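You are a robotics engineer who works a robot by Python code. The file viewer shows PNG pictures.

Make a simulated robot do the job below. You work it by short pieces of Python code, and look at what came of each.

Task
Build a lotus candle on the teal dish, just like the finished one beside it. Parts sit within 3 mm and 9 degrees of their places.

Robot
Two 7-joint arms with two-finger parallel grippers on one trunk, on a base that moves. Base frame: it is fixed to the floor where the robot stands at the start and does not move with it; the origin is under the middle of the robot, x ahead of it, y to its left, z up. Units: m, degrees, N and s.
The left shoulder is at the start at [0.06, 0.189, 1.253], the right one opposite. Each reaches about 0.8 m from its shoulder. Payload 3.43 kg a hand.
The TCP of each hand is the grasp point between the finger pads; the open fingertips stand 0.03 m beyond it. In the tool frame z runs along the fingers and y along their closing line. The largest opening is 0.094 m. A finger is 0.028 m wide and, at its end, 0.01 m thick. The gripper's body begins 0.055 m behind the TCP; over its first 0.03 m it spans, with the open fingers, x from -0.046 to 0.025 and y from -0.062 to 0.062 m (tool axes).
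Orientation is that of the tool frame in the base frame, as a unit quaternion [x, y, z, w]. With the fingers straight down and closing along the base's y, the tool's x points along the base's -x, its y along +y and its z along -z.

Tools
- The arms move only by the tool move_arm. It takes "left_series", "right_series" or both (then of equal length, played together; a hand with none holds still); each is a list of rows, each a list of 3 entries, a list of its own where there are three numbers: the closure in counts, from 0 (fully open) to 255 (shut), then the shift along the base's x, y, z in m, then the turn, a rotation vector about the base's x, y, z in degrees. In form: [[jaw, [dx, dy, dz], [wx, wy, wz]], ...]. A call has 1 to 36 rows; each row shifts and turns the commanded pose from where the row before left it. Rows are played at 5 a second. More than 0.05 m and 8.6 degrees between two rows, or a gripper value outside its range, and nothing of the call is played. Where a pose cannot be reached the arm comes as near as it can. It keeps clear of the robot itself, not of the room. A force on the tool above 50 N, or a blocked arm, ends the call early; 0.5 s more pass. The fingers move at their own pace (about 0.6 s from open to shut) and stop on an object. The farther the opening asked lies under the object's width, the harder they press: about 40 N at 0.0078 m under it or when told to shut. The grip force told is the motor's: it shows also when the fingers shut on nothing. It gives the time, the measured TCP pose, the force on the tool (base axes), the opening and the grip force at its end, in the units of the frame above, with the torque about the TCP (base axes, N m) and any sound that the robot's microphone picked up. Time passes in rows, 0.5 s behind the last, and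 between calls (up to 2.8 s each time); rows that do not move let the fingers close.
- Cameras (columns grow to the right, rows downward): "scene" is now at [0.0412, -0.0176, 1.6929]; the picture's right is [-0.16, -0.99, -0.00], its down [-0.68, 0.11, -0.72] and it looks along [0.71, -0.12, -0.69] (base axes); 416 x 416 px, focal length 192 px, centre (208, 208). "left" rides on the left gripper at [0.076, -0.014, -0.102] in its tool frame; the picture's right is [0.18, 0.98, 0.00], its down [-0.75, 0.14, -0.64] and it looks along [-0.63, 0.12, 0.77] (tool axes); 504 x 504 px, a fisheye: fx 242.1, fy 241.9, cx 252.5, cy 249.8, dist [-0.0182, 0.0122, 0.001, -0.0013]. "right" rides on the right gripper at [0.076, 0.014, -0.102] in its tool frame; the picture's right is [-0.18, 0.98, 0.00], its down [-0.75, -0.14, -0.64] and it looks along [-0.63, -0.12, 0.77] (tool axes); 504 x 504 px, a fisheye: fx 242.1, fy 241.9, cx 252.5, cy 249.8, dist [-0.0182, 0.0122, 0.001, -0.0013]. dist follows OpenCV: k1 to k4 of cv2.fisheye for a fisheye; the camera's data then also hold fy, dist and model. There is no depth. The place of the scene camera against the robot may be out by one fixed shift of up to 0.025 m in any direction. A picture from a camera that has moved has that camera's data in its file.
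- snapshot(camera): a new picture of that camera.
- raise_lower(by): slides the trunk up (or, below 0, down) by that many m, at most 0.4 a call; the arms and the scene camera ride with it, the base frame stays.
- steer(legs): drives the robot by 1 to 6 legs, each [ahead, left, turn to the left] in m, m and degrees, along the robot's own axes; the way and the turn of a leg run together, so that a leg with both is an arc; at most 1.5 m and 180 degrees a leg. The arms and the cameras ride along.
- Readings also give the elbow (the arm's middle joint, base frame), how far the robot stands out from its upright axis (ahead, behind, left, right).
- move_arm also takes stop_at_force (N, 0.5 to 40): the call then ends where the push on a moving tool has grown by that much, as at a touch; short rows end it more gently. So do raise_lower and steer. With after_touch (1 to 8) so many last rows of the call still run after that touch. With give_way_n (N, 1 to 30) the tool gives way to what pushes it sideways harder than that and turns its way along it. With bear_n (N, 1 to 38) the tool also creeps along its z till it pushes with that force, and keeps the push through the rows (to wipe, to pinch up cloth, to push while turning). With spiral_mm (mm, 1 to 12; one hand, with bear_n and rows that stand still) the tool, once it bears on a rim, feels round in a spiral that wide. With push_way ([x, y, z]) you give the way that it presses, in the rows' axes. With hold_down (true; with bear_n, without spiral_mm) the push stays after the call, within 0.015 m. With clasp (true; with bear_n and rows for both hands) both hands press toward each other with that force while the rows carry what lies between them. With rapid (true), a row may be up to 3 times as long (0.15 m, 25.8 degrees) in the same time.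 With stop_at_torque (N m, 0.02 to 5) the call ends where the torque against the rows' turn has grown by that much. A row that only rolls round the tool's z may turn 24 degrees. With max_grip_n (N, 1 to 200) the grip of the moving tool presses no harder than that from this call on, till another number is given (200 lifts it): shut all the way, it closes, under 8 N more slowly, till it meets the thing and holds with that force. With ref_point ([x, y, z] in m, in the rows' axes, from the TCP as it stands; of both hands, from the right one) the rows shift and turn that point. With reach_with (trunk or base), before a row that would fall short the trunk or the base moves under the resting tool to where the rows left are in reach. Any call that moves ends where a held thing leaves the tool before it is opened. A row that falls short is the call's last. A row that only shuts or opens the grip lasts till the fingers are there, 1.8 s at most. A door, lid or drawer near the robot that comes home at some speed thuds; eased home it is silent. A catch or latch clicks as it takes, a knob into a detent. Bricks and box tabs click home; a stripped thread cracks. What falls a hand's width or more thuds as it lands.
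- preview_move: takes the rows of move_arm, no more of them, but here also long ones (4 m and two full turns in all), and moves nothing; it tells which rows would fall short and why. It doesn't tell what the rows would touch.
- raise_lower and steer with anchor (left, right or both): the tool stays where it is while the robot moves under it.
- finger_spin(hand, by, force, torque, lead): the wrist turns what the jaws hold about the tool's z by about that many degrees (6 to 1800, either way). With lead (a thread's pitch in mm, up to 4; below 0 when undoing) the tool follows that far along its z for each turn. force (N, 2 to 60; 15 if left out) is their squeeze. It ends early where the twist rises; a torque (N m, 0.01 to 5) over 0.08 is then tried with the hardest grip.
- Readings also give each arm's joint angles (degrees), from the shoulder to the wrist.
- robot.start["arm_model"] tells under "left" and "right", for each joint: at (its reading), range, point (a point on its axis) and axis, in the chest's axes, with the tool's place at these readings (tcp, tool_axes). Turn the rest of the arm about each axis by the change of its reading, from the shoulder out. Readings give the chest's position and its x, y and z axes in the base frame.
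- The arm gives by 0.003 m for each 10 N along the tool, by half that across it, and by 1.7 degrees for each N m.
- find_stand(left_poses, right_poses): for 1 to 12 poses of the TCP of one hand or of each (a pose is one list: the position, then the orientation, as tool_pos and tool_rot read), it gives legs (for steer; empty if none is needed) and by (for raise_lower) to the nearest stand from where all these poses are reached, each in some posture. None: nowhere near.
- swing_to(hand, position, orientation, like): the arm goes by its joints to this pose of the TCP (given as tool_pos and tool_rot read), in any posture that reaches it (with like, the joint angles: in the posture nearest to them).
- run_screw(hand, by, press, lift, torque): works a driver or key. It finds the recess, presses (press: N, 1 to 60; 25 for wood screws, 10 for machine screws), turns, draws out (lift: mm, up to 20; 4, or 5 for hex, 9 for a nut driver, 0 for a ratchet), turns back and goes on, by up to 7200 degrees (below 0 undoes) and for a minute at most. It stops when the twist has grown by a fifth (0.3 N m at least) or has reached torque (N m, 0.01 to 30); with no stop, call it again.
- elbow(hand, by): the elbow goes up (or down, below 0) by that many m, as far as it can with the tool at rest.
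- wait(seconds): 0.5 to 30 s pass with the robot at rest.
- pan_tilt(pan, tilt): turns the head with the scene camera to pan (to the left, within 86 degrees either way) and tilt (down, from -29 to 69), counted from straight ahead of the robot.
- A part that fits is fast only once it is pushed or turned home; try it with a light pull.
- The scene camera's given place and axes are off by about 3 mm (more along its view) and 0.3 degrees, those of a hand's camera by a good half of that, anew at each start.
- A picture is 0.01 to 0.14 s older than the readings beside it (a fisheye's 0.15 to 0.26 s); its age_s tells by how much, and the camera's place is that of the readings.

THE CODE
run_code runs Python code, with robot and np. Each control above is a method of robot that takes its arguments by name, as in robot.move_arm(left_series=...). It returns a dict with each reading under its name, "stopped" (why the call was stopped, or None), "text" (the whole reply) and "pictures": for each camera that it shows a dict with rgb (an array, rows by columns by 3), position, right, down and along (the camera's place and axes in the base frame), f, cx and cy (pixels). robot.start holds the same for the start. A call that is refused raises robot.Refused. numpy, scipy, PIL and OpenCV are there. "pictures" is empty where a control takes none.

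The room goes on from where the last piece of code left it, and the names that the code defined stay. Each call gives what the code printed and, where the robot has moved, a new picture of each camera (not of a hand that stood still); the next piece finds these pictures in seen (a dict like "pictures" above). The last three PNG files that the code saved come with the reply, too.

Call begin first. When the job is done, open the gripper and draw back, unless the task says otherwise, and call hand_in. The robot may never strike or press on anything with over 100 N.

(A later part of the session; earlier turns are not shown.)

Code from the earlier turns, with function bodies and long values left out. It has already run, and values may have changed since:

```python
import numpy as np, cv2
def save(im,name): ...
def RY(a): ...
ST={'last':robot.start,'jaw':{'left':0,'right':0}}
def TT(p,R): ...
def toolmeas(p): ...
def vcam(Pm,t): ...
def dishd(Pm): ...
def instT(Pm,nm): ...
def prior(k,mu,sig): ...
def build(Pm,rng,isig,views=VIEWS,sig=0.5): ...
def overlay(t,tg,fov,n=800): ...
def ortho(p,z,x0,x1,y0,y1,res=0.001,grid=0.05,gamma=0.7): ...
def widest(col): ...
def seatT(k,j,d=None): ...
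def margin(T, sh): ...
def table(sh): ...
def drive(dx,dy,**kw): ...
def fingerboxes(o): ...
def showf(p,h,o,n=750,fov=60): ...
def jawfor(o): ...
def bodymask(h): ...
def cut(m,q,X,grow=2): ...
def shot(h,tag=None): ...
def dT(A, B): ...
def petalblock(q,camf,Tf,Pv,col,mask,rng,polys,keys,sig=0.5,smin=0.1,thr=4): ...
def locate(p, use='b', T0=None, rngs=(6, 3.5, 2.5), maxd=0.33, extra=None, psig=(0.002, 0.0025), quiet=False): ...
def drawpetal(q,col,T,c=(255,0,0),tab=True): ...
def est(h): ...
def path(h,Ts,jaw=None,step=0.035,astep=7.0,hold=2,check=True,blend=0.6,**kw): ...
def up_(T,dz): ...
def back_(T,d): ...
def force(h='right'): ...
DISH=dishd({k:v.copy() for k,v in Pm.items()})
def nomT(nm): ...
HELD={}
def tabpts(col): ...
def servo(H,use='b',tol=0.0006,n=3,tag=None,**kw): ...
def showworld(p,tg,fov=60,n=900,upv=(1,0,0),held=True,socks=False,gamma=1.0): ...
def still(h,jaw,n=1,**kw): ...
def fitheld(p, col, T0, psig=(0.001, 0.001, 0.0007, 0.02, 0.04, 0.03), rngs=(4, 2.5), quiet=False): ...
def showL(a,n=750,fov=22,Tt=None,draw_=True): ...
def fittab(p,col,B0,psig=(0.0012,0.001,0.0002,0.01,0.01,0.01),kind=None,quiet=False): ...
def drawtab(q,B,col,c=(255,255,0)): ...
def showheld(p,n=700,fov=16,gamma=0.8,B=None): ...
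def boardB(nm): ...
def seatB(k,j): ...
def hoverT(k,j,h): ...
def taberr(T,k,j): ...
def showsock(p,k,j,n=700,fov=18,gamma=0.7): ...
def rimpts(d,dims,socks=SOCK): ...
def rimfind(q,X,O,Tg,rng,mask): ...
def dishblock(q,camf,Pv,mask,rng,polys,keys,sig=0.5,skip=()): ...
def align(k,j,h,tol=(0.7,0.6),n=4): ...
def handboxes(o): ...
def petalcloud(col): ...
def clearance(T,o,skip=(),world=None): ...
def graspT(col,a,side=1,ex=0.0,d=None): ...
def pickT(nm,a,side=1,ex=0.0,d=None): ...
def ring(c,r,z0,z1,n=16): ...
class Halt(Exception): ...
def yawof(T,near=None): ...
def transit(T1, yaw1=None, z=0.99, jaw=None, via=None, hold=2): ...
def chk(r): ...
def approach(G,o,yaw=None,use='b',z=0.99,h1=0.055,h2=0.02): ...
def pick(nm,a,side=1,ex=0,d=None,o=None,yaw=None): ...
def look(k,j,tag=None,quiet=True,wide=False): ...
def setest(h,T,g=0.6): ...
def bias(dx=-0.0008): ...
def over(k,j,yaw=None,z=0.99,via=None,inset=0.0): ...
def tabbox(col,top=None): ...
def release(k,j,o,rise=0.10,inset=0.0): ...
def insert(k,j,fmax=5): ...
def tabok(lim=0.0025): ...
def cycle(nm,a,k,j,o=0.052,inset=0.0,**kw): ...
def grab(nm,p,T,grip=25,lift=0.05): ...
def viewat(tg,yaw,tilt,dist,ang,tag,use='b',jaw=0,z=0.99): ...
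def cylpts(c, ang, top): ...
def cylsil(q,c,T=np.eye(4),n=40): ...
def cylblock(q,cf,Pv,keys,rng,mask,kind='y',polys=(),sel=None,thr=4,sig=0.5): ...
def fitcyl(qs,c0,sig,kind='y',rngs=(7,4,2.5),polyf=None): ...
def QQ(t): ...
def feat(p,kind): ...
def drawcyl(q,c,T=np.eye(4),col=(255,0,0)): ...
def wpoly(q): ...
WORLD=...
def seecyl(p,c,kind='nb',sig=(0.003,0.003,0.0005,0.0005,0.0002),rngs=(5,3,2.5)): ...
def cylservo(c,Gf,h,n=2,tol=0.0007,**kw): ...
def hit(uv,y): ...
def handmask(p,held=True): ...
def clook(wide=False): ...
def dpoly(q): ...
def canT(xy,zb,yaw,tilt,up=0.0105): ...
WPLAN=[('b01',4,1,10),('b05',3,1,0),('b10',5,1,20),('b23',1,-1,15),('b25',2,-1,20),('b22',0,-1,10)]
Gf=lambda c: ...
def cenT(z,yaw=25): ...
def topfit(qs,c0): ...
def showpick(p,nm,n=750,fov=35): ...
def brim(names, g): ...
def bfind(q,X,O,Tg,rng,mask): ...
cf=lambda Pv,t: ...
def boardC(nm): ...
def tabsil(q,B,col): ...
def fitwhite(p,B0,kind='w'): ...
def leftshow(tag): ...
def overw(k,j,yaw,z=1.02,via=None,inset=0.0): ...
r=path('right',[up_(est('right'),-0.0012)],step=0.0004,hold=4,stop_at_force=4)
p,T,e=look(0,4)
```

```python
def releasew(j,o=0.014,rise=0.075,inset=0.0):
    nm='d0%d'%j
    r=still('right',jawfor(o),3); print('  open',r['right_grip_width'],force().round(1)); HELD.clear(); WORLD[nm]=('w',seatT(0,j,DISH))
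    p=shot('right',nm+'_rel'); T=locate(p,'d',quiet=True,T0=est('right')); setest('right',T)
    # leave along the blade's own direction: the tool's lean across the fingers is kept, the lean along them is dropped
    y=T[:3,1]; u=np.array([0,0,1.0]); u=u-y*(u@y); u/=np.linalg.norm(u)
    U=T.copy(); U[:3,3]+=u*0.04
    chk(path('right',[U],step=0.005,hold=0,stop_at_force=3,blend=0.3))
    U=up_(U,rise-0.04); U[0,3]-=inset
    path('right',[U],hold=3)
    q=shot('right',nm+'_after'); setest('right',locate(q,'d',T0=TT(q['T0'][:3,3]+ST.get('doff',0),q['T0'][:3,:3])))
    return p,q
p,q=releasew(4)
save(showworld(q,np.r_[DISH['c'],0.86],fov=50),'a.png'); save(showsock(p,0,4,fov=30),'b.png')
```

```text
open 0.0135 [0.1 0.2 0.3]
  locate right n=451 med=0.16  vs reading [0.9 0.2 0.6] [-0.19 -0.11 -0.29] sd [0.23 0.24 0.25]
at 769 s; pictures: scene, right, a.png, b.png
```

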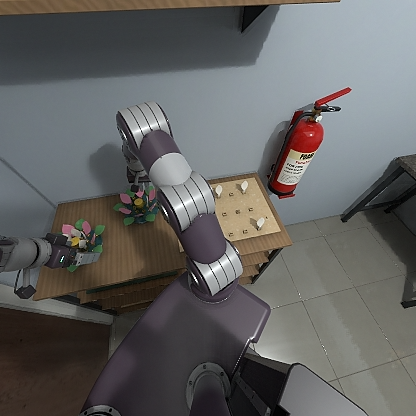

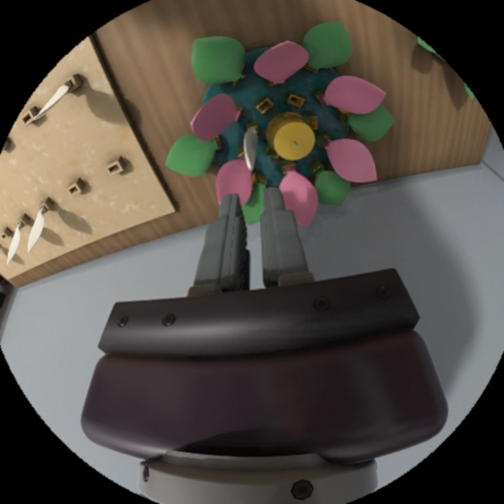

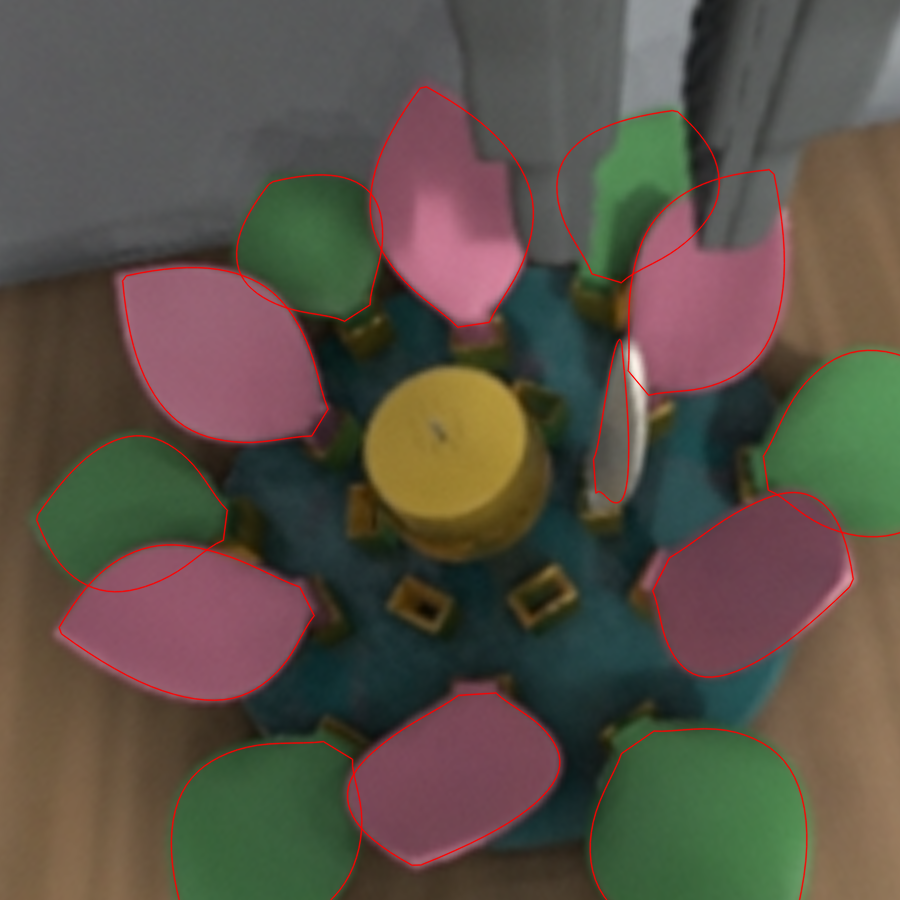

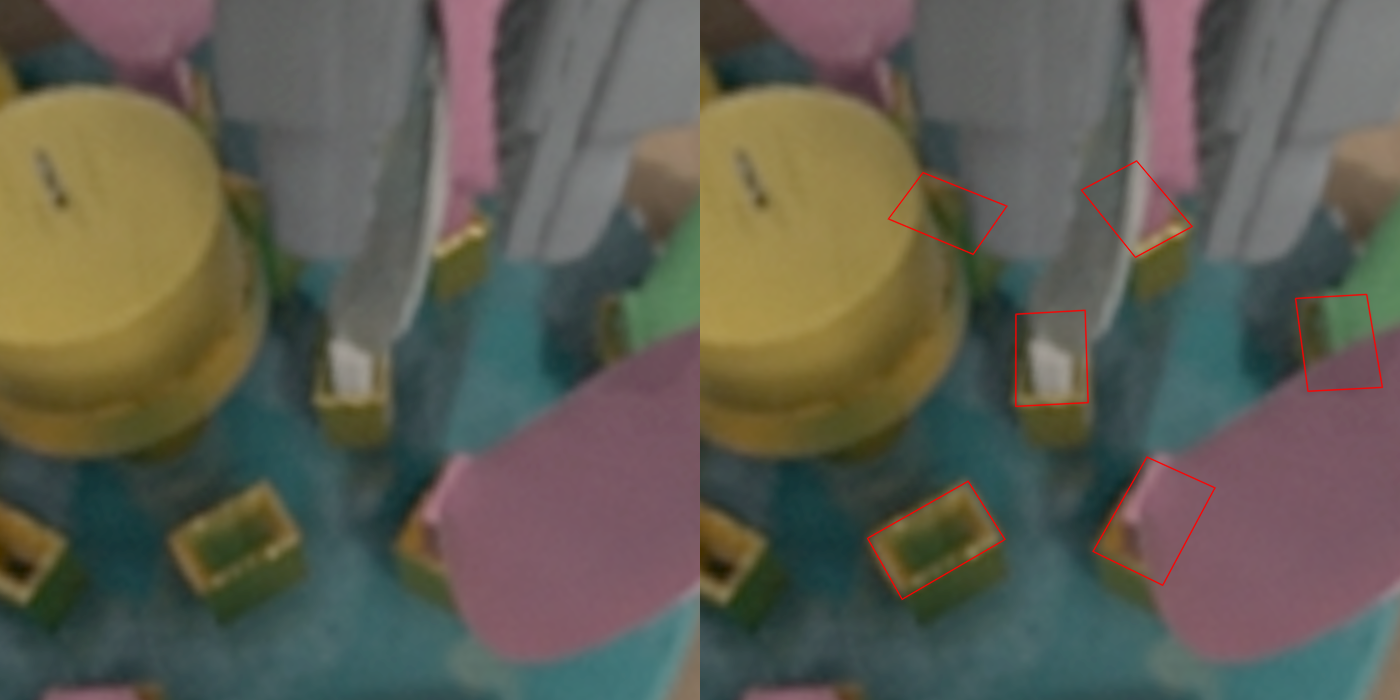

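```python
def approachw(nm,beta,side,z=1.0,off=0.0011,via=None):
    G=pickT(nm,beta,side,0,0.012); G[:3,3]+=off*boardB(nm)[:3,0]; yaw=92 if side>0 else -88
    print('G',G[:3,3].round(4),clearance(G,0.018,skip=(nm,)),clearance(back_(G,0.055),0.018,skip=(nm,)))
    r=transit(back_(G,0.06),yaw,z=z,jaw=jawfor(0.018),hold=4,via=via); print('  joints',r['right_joint angles'])
    p,T=servo(back_(G,0.042),tol=0.0012,n=2)
    return G,p,T
def enterw(G):
    chk(path('right',[back_(G,0.02)],step=0.005,hold=3,stop_at_force=3))
    p,T=servo(back_(G,0.02),tol=0.001,n=1,stop_at_force=3)
    chk(path('right',[G],step=0.005,hold=3,stop_at_force=3))
    p,T=servo(G,tol=0.0005,n=3,stop_at_force=3)
    return p,T
print(WPLAN)
G,p,T=approachw('b05',0,1)
save(showpick(p,'b05'),'a.png')
```

```text
[('b01', 4, 1, 10), ('b05', 3, 1, 0), ('b10', 5, 1, 20), ('b23', 1, -1, 15), ('b25', 2, -1, 20), ('b22', 0, -1, 10)]
G [ 0.5028 -0.5241  0.8947] gap 161.8 (b25/B) wall 260.1 floor 49.6 gap 178.3 (b25/B) wall 253.3 floor 104.2
  joints [88.1, 27.7, 23.1, 99.0, -8.9, 35.3, -128.5]
  locate right n=65 med=0.34  vs reading [ 1.3 -1.3  1.1] [ 0.1   0.14 -0.11] sd [0.33 0.23 0.48]
  err [ -2.   1. -17.] [-0.02 -0.25 -0.07] F [ 0.1 -0.3 -0.2]
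  err [-0.5  0.5  0.3] [-0.   -0.19 -0.13] F [ 0.1 -0.1 -0.2]
at 775 s; pictures: scene, right, a.png
```

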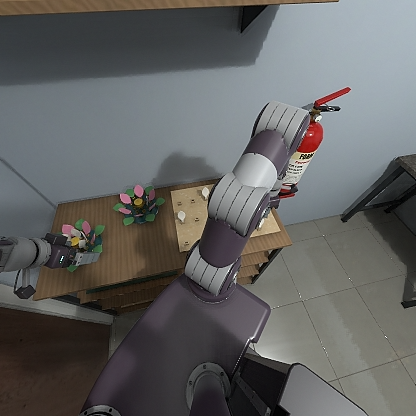

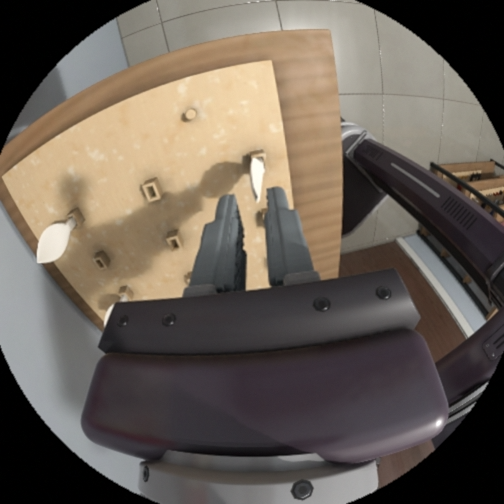

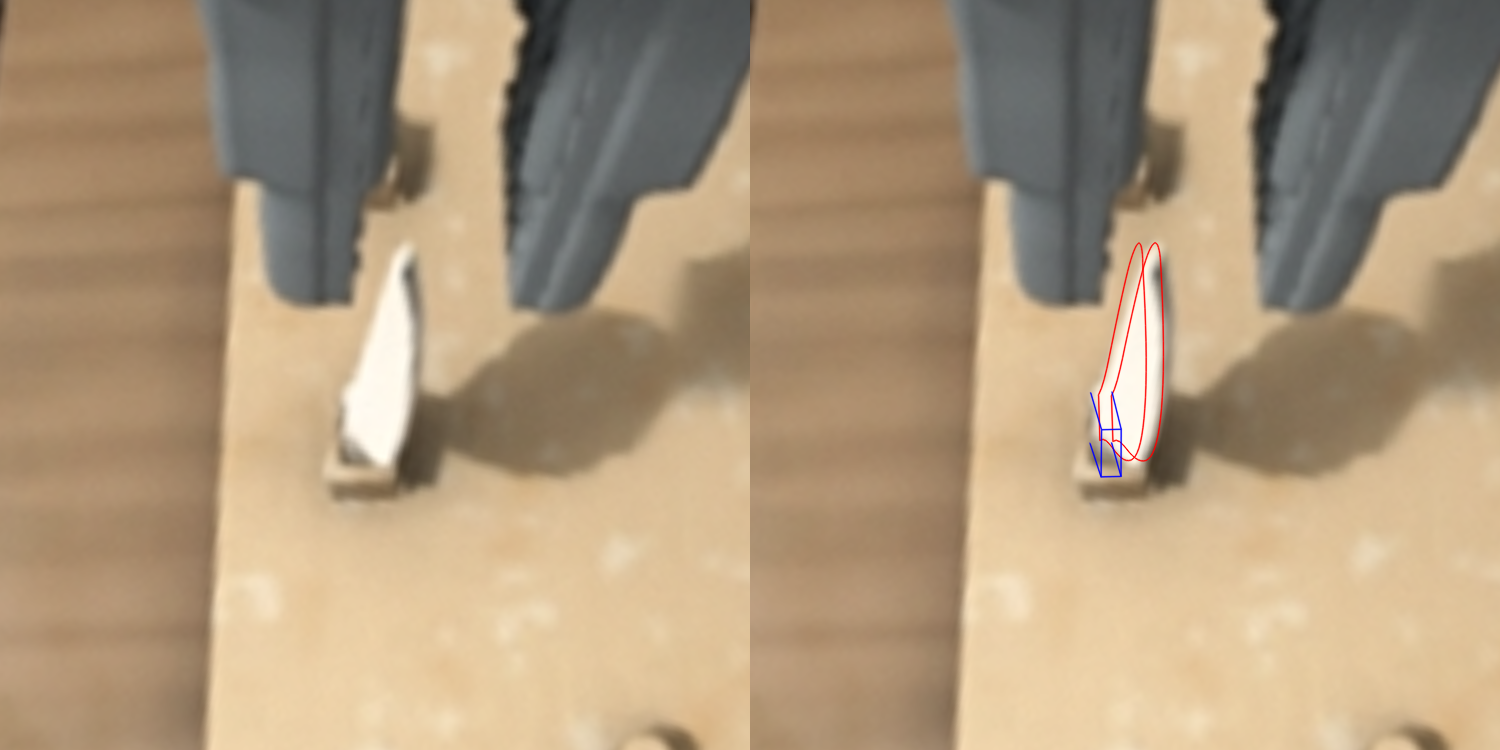

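```python
p,T=enterw(G)
save(showpick(p,'b05'),'a.png')
```

```text
locate right n=115 med=0.25  vs reading [ 2.2 -1.7  0.1] [ 0.02  0.23 -0.  ] sd [0.25 0.15 0.44]
  err [-0.2  0.4 -0.3] [ 0.03  0.06 -0.13] F [-0.2 -0.2  0.2]
  locate right n=106 med=0.29  vs reading [ 1.6 -1.  -0.9] [ 0.11  0.13 -0.  ] sd [0.23 0.1  0.4 ]
  err [ 1.3  0.4 -0.3] [-0.06  0.23 -0.19] F [-0.2 -0.2  0.1]
  err [-1.   0.9  0.7] [-0.17  0.25  0.35] F [ 0.1 -0.3  0. ]
  err [-0.2  0.5  0.1] [-0.19 -0.27 -0.18] F [-0.2 -0.2 -0.2]
at 781 s; pictures: scene, right, a.png
```

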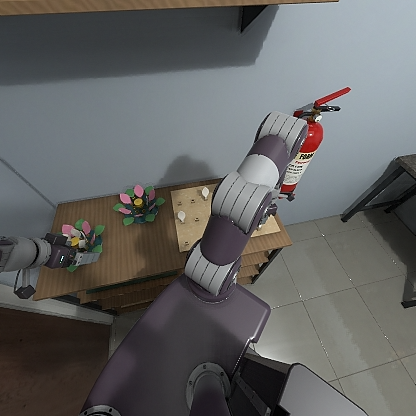

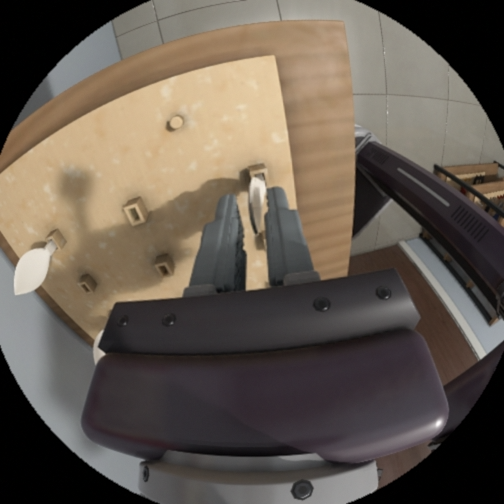

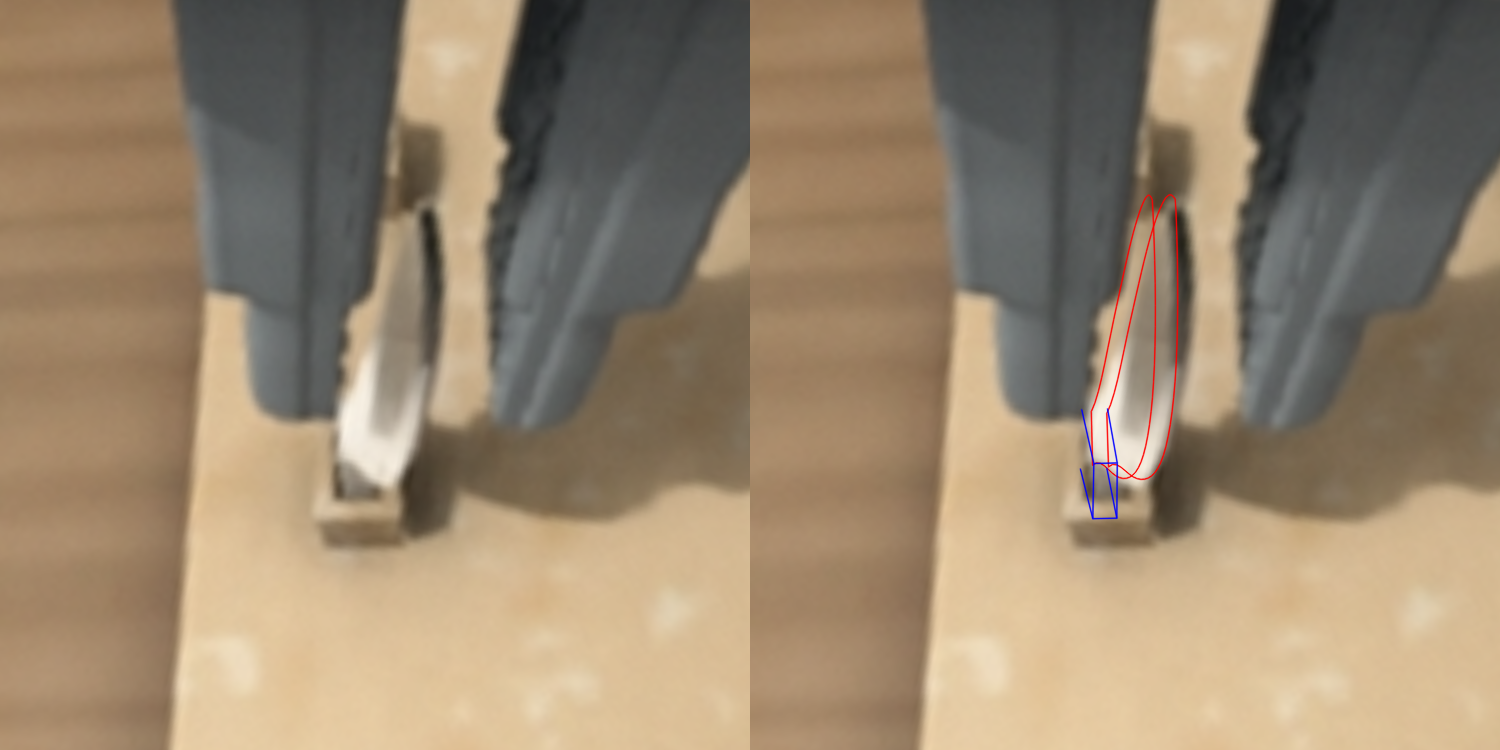

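```python
def gripw(nm,T):
    r=still('right',255,6,max_grip_n=25); print('  width',r['right_grip_width'],'F',force().round(1),'tq',r['right_wrist_torque'])
    if not 0.002<r['right_grip_width']<0.006: raise Halt('odd width')
    Wp=WORLD.pop(nm); HELD.update(col='w',T=np.linalg.inv(T)@Wp[1],name=nm,B=None)
    p=shot('right',nm+'_grip'); T2=locate(p,'b',quiet=True,T0=T,psig=(0.0005,0.002),rngs=(3,2.5)); print('  moved',*dT(T,T2))
    HELD['B0']=np.linalg.inv(T2)@boardC(nm); HELD['T']=np.linalg.inv(T2)@Wp[1]; setest('right',T2)
    r=path('right',[up_(T2,0.016)],step=0.002,hold=2,stop_at_force=7); print('  lift',r.get('stopped'),force().round(1),r['right_wrist_torque'])
    if r.get('stopped'): raise Halt('lift stopped')
    chk(path('right',[up_(T2,0.06)],step=0.01,hold=4,stop_at_force=7))
    p=shot('right',nm+'_held'); HELD['B']=fitwhite(p,HELD['B0']); print('  width',ST['last']['right_grip_width'])
    return p
p=gripw('b05',T)
save(showheld(p,fov=14),'a.png')
```

```text
width 0.0038 F [ 1.6  0.2 -0.1] tq [0.03, -0.24, -0.02]
  moved [ 1.1 -0.2  0.7] [-0.   -0.19  0.03]
  lift None [-0.1 -0.2  0.6] [-0.01, 0.0, -0.05]
  tab n=9 med=0.20 [-1.25  0.48  0.01] [-0. -0.  0.] bias px [0.13] sd [0.16 0.32 0.2 ]
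  width 0.0038
at 788 s; pictures: scene, right, a.png
```

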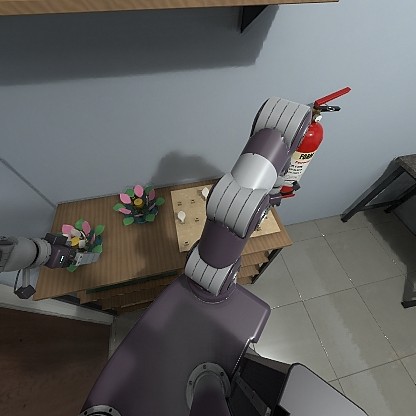

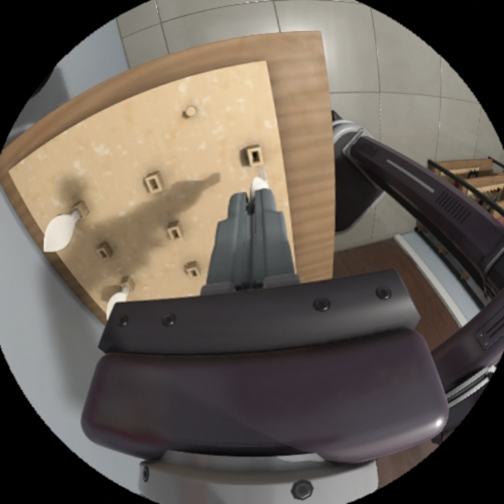

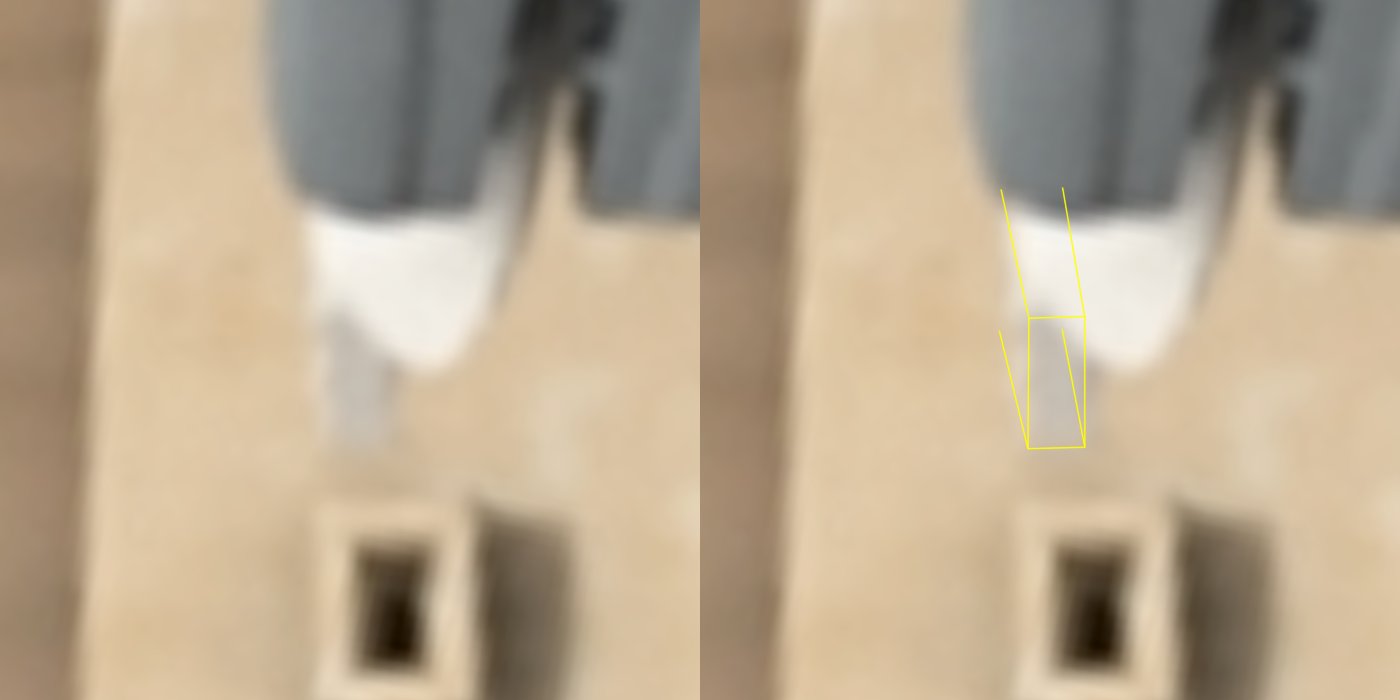

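```python
for h in (0.02,0.0,-0.0143): print(h,clearance(hoverT(0,3,h),0.004), clearance(hoverT(0,3,h),0.014))
p,T,e=overw(0,3,-60)
B2=fitwhite(p,HELD['B0'])
save(showsock(p,0,3,fov=35),'a.png'); save(showheld(p,fov=12),'b.png')
```

```text
0.02 gap 24.8 (d04/f) wall 102.2 floor 88.6 gap 24.1 (d04/f) wall 102.2 floor 88.0
0.0 gap 15.7 (d04/f) wall 102.2 floor 68.6 gap 15.7 (d04/f) wall 102.2 floor 68.0
-0.0143 gap 11.6 (d04/f) wall 102.2 floor 54.3 gap 8.8 (cup/f) wall 102.2 floor 53.7
  joints [14.5, 33.7, 14.8, 87.3, 0.0, 37.7, 89.5]
  locate right n=445 med=0.18  vs reading [0.6 1.5 0.5] [-0.09 -0.09 -0.21] sd [0.32 0.33 0.3 ]
  tab at [-1.73 -0.82 84.14] [-0.   0.1 -0.3] F [ 0.5 -0.  -0.7]
  tab at [-0.98  0.17 70.2 ] [-0.1  0.  -0.3] F [ 0.2  0.3 -0. ]
  tab n=8 med=0.15 [0.24 0.22 0.  ] [-0.  0.  0.] bias px [-0.09] sd [0.19 0.33 0.2 ]
at 795 s; pictures: scene, right, a.png, b.png
```

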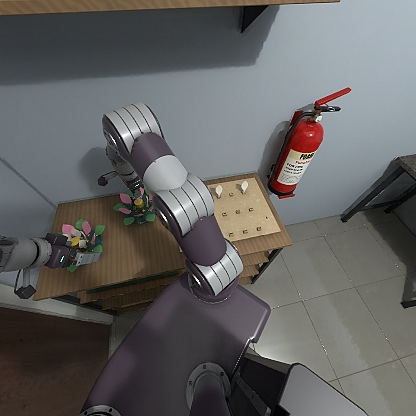

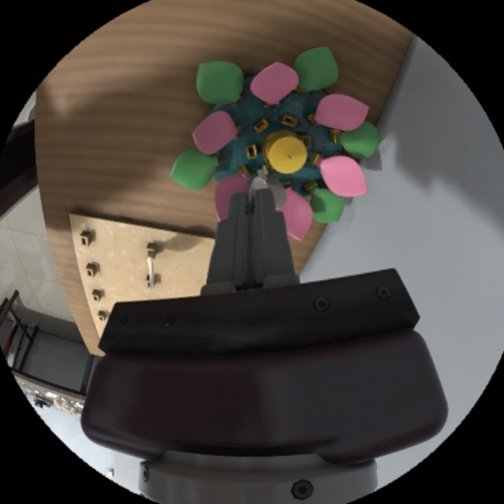

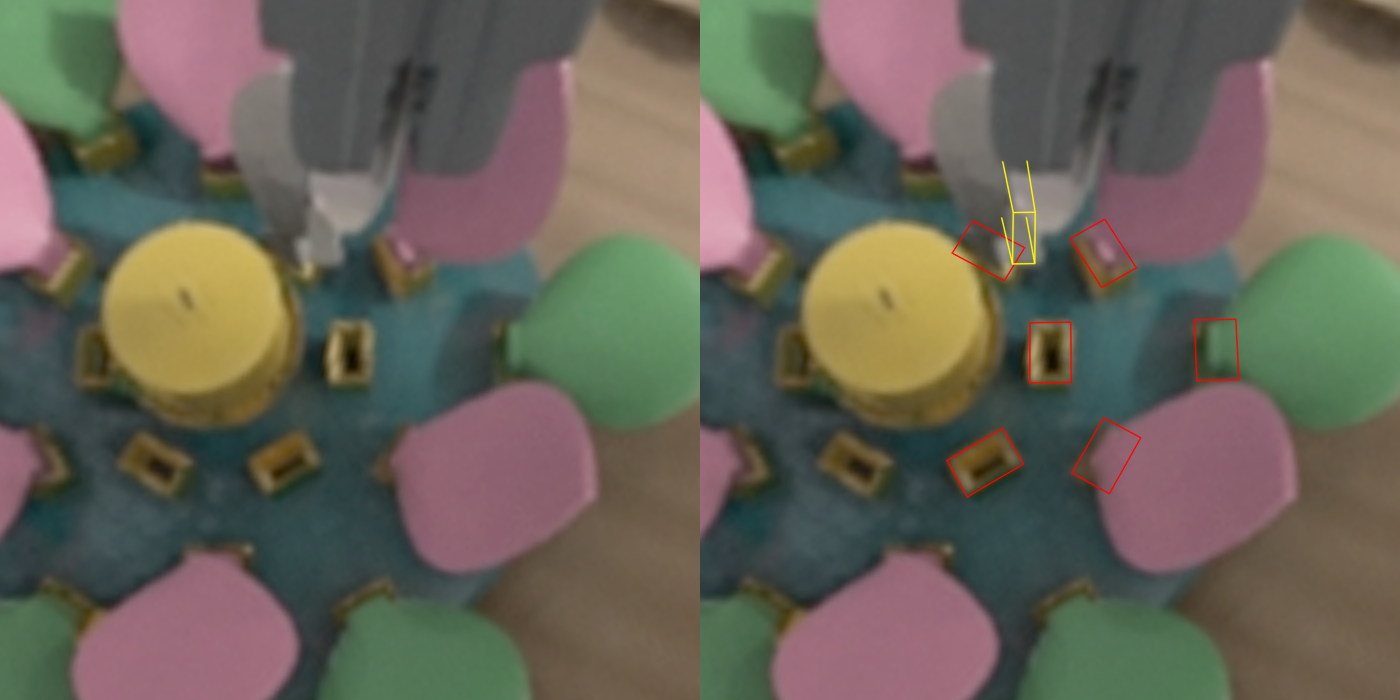

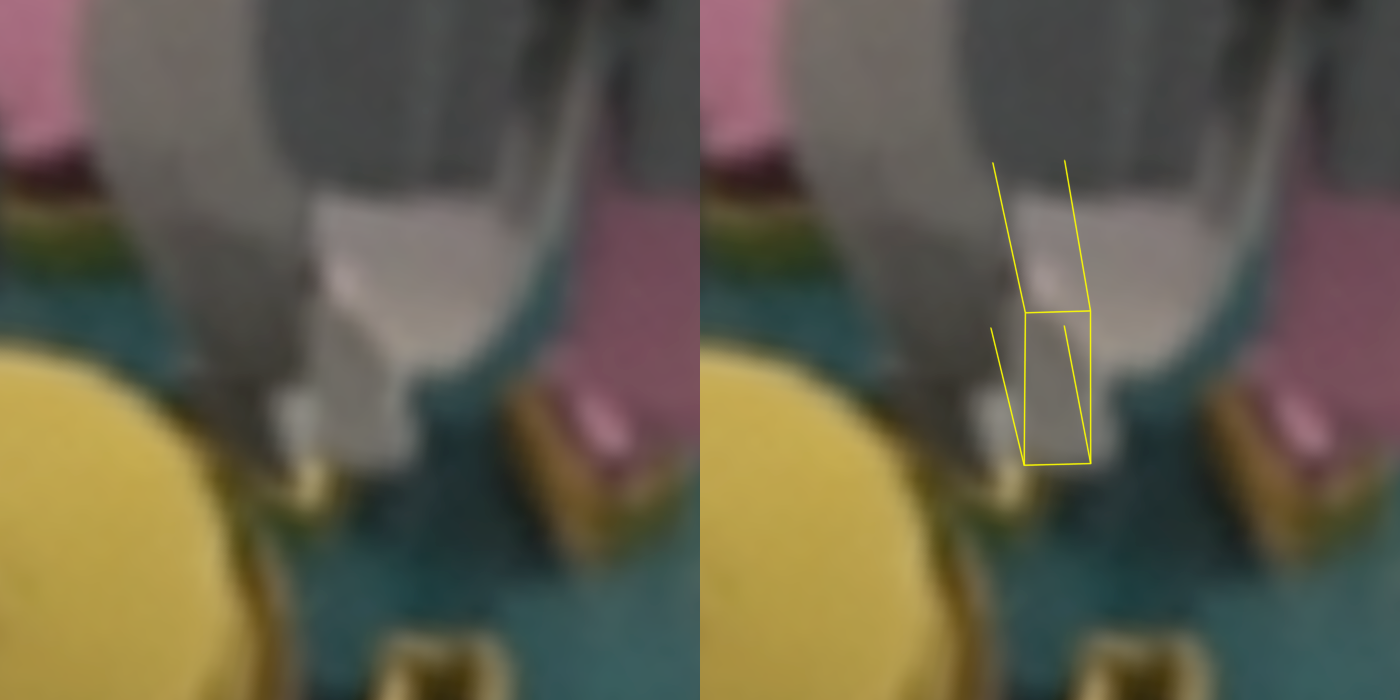

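```python
d=np.array([-0.0005,0.00035,0]); HELD['B']=HELD['B0']@TT(d,RY(np.degrees(-d[0]/0.06)*0.7))
for h in (0.035,0.012,0.003):
    chk(path('right',[hoverT(0,3,h)],step=0.005,hold=3,stop_at_force=3)); p,T,e=look(0,3)
    if h==0.035: fitwhite(p,HELD['B0']); save(showheld(p,fov=12),'b.png')
save(showsock(p,0,3,fov=16),'a.png')
```

```text
tab at [ 0.31 -1.23 34.82] [ 0.3 -0.2  0.2] F [ 0.4  0.3 -0.4]
  tab n=9 med=0.19 [ 0.08 -0.72 -0.01] [0. 0. 0.] bias px [0.1] sd [0.33 0.41 0.2 ]
  tab at [-0.75  0.06 12.94] [-0.1  0.   0.2] F [ 0.2  0.1 -0.3]
  tab at [-0.3   0.9   3.88] [-0.1 -0.1 -0.3] F [-0.2 -0.2 -0. ]
at 801 s; pictures: scene, right, b.png, a.png
```

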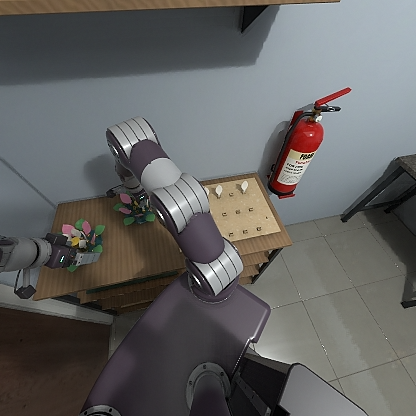

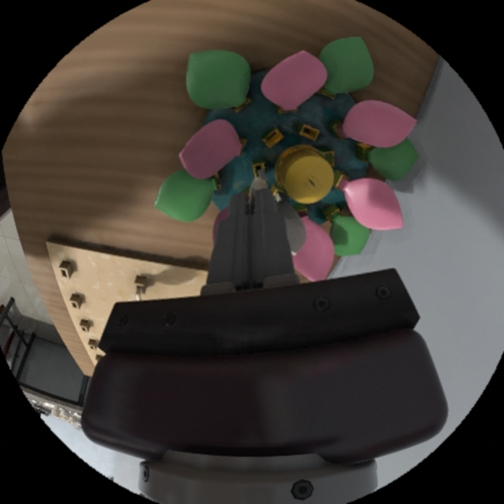

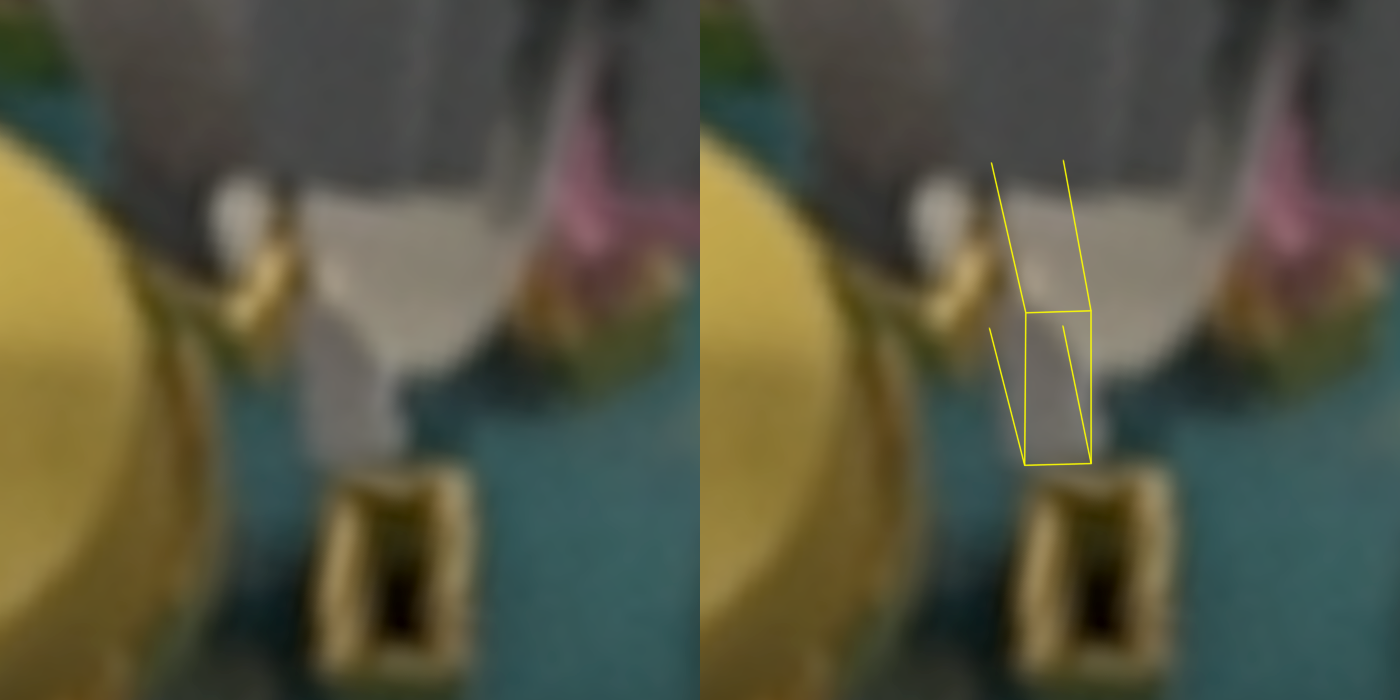

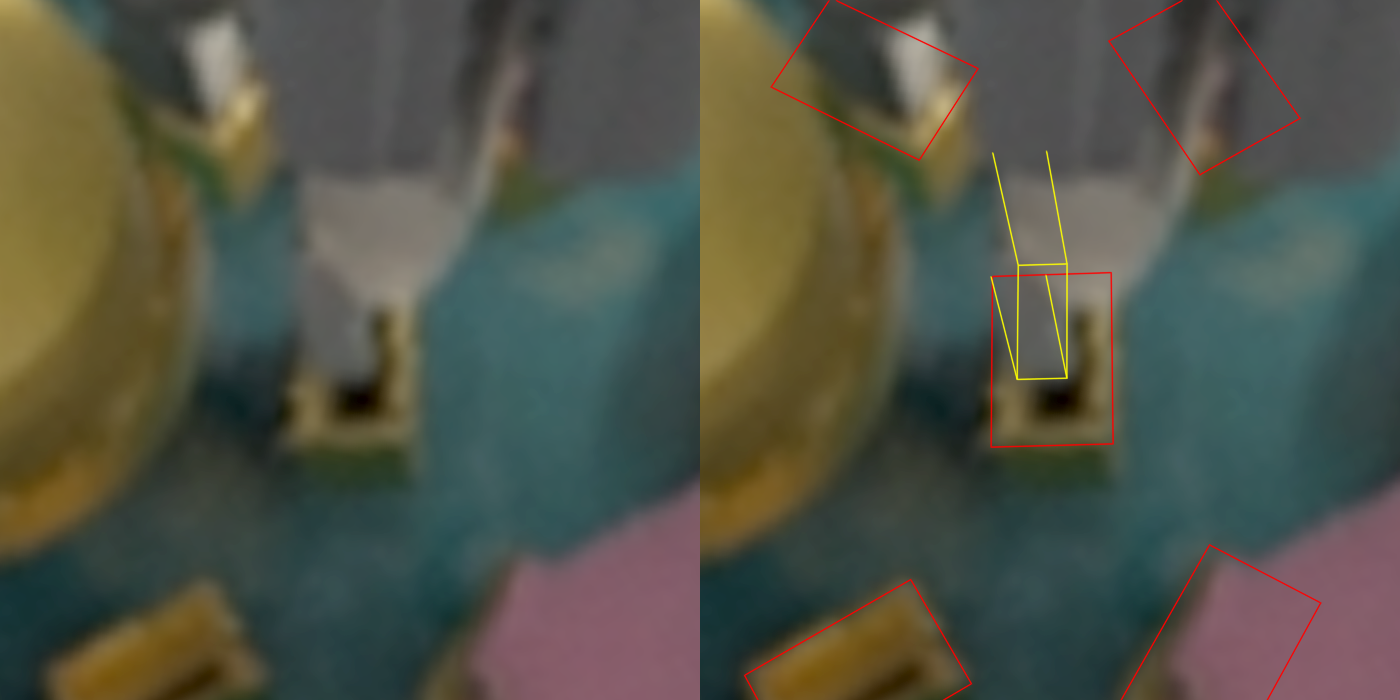

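```python
def homew(j):
    z0=taberr(est('right'),0,j)[0][2]
    r=path('right',[up_(est('right'),-0.0012)],step=0.0004,hold=4,stop_at_force=4); p,T,e=look(0,j)
    print('  went',round(float(e[2]-z0),2),r.get('stopped'),ST['last']['right_wrist_torque']); return p,T,e
p,T,e=insert(0,3)
p,T,e=homew(3)
save(showsock(p,0,3,fov=16),'a.png')
```

```text
tab at [-0.81 -0.34  1.22] [-0.1 -0.1 -0.3] F [ 0.2  0.  -0.4]
  tab at [ 0.27 -0.36  1.1 ] [0.2 0.1 0.2] F [0.1 0.  0.2]
  tab at [ 0.09  0.44 -7.17] [-0.1  0.1 -0.2] F [-0.7  1.7 -0.1]
  tab at [ -0.32   0.49 -14.58] [ 0.1 -0.  -0.3] F [-1.  -0.9  3.9]
fitheld: nothing
STOPPED: stopped in row 4 (right hand): the force on the tool changed by as much as was asked; the commanded pose now lies on the row's line, as far along as the tool got
  tab at [ -0.29   0.51 -14.8 ] [ 0.1 -0.1 -0.3] F [ 0.4 -0.7  1.2]
  went -0.16 stopped in row 4 (right hand): the force on the tool changed by as much as was asked; the commanded pose now lies on the row's line, as far along as the tool got [-0.04, 0.07, -0.02]
at 812 s; pictures: scene, right, a.png
```

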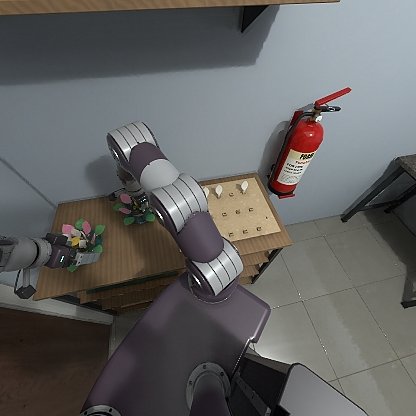

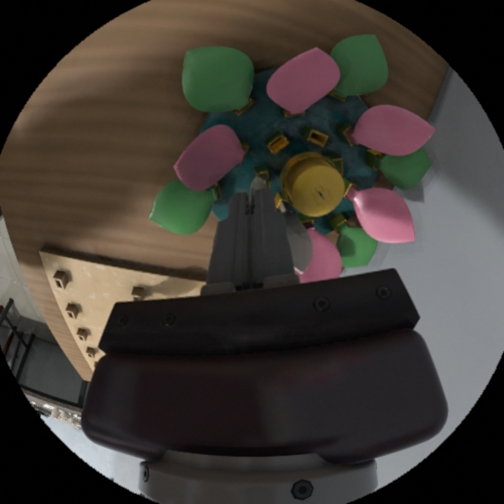

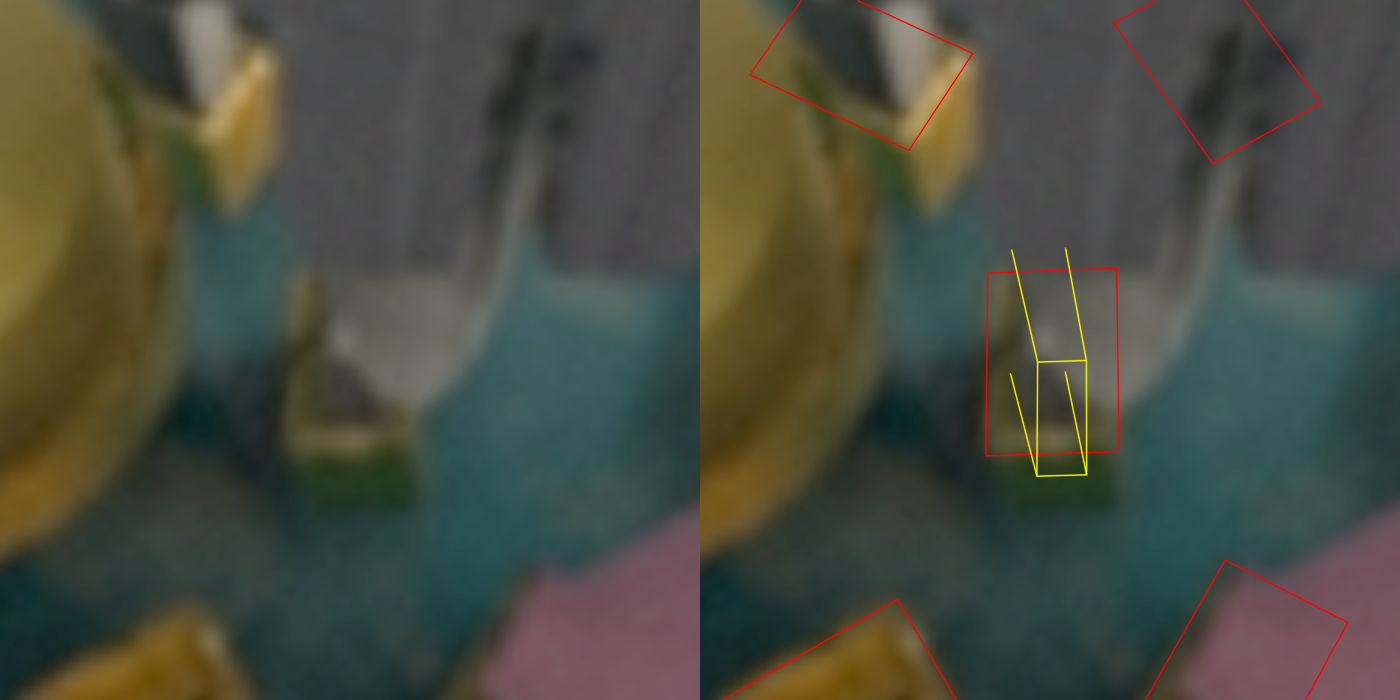

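```python
p,q=releasew(3)
save(showworld(q,np.r_[DISH['c'],0.86],fov=55),'a.png')
G=pickT('b10',20,1,0,0.012); print(G[:3,3], clearance(G,0.018,skip=('b10',)),clearance(back_(G,0.06),0.018,skip=('b10',)), margin(G,np.array([0.255,-0.258])))
```

```text
open 0.0134 [-0.  -0.2  0.4]
  locate right n=449 med=0.17  vs reading [0.9 1.3 0. ] [-0.14 -0.08 -0.23] sd [0.27 0.27 0.27]
[ 0.5978 -0.1956  0.893 ] gap 97.3 (d24/f) wall 155.4 floor 45.0 gap 115.2 (b22/B) wall 148.3 floor 100.9 (np.float64(0.1271009320709217), np.float64(1.2931036713531072))
at 816 s; pictures: scene, right, a.png
```

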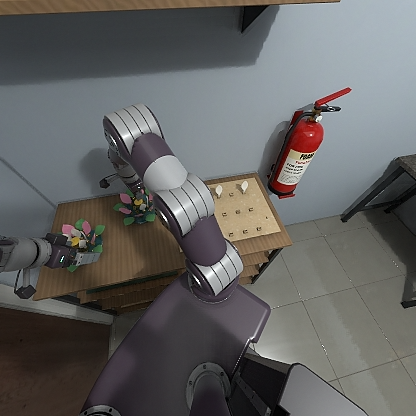

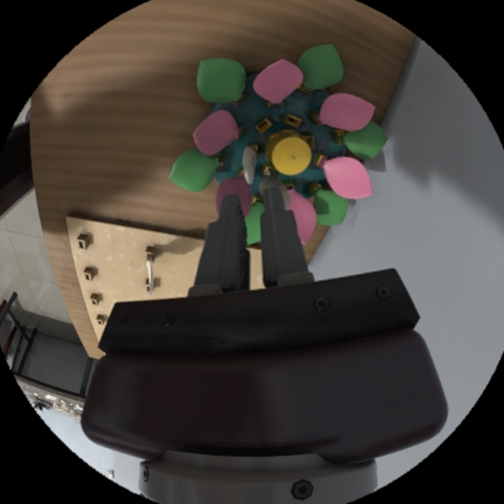

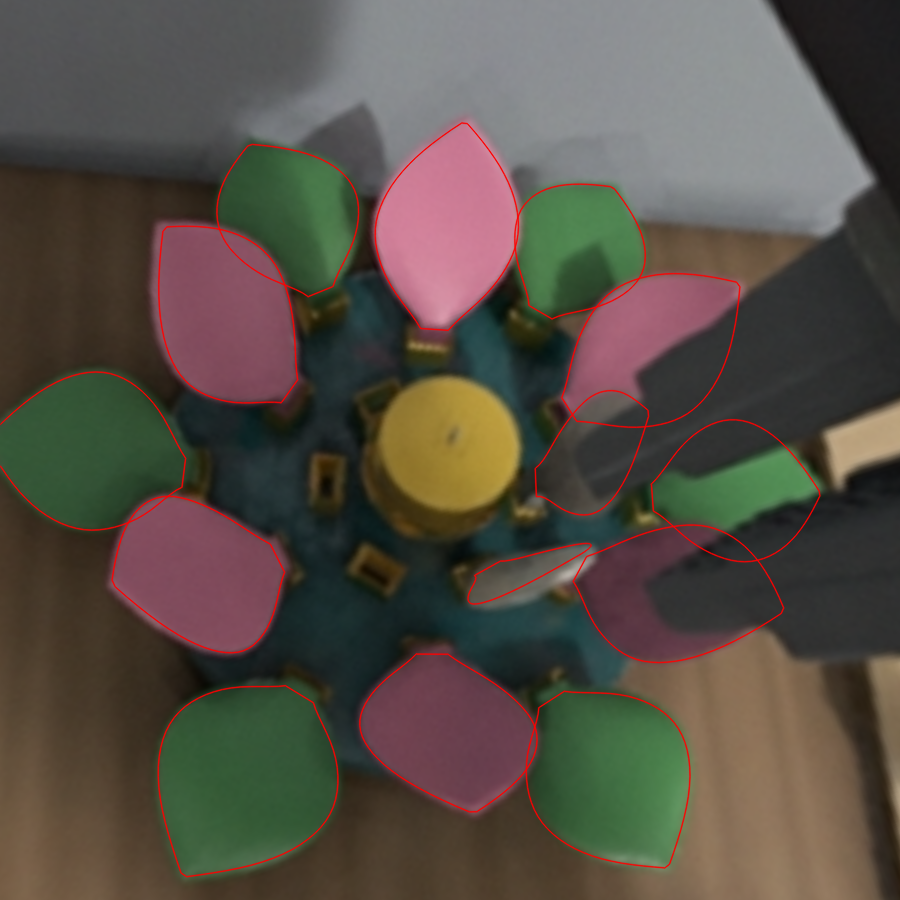

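```python
G,p,T=approachw('b10',20,1)
save(showpick(p,'b10'),'a.png')
```

```text
G [ 0.5989 -0.1956  0.893 ] gap 96.5 (d24/f) wall 154.3 floor 45.0 gap 112.5 (b22/B) wall 147.8 floor 96.3
  joints [49.0, 21.4, 38.3, 90.8, 28.6, 42.6, -119.0]
  locate right n=197 med=0.24  vs reading [ 1.7 -1.2  0.7] [ 0.11 -0.15  0.02] sd [0.16 0.17 0.18]
  err [ -1.9   8.4 -15. ] [ 0.13  0.05 -0.17] F [ 0.7  0.  -0.4]
  err [ 0.6  0.8 -0.2] [ 0.06  0.1  -0.08] F [ 0.1  0.3 -0.3]
at 822 s; pictures: scene, right, a.png
```

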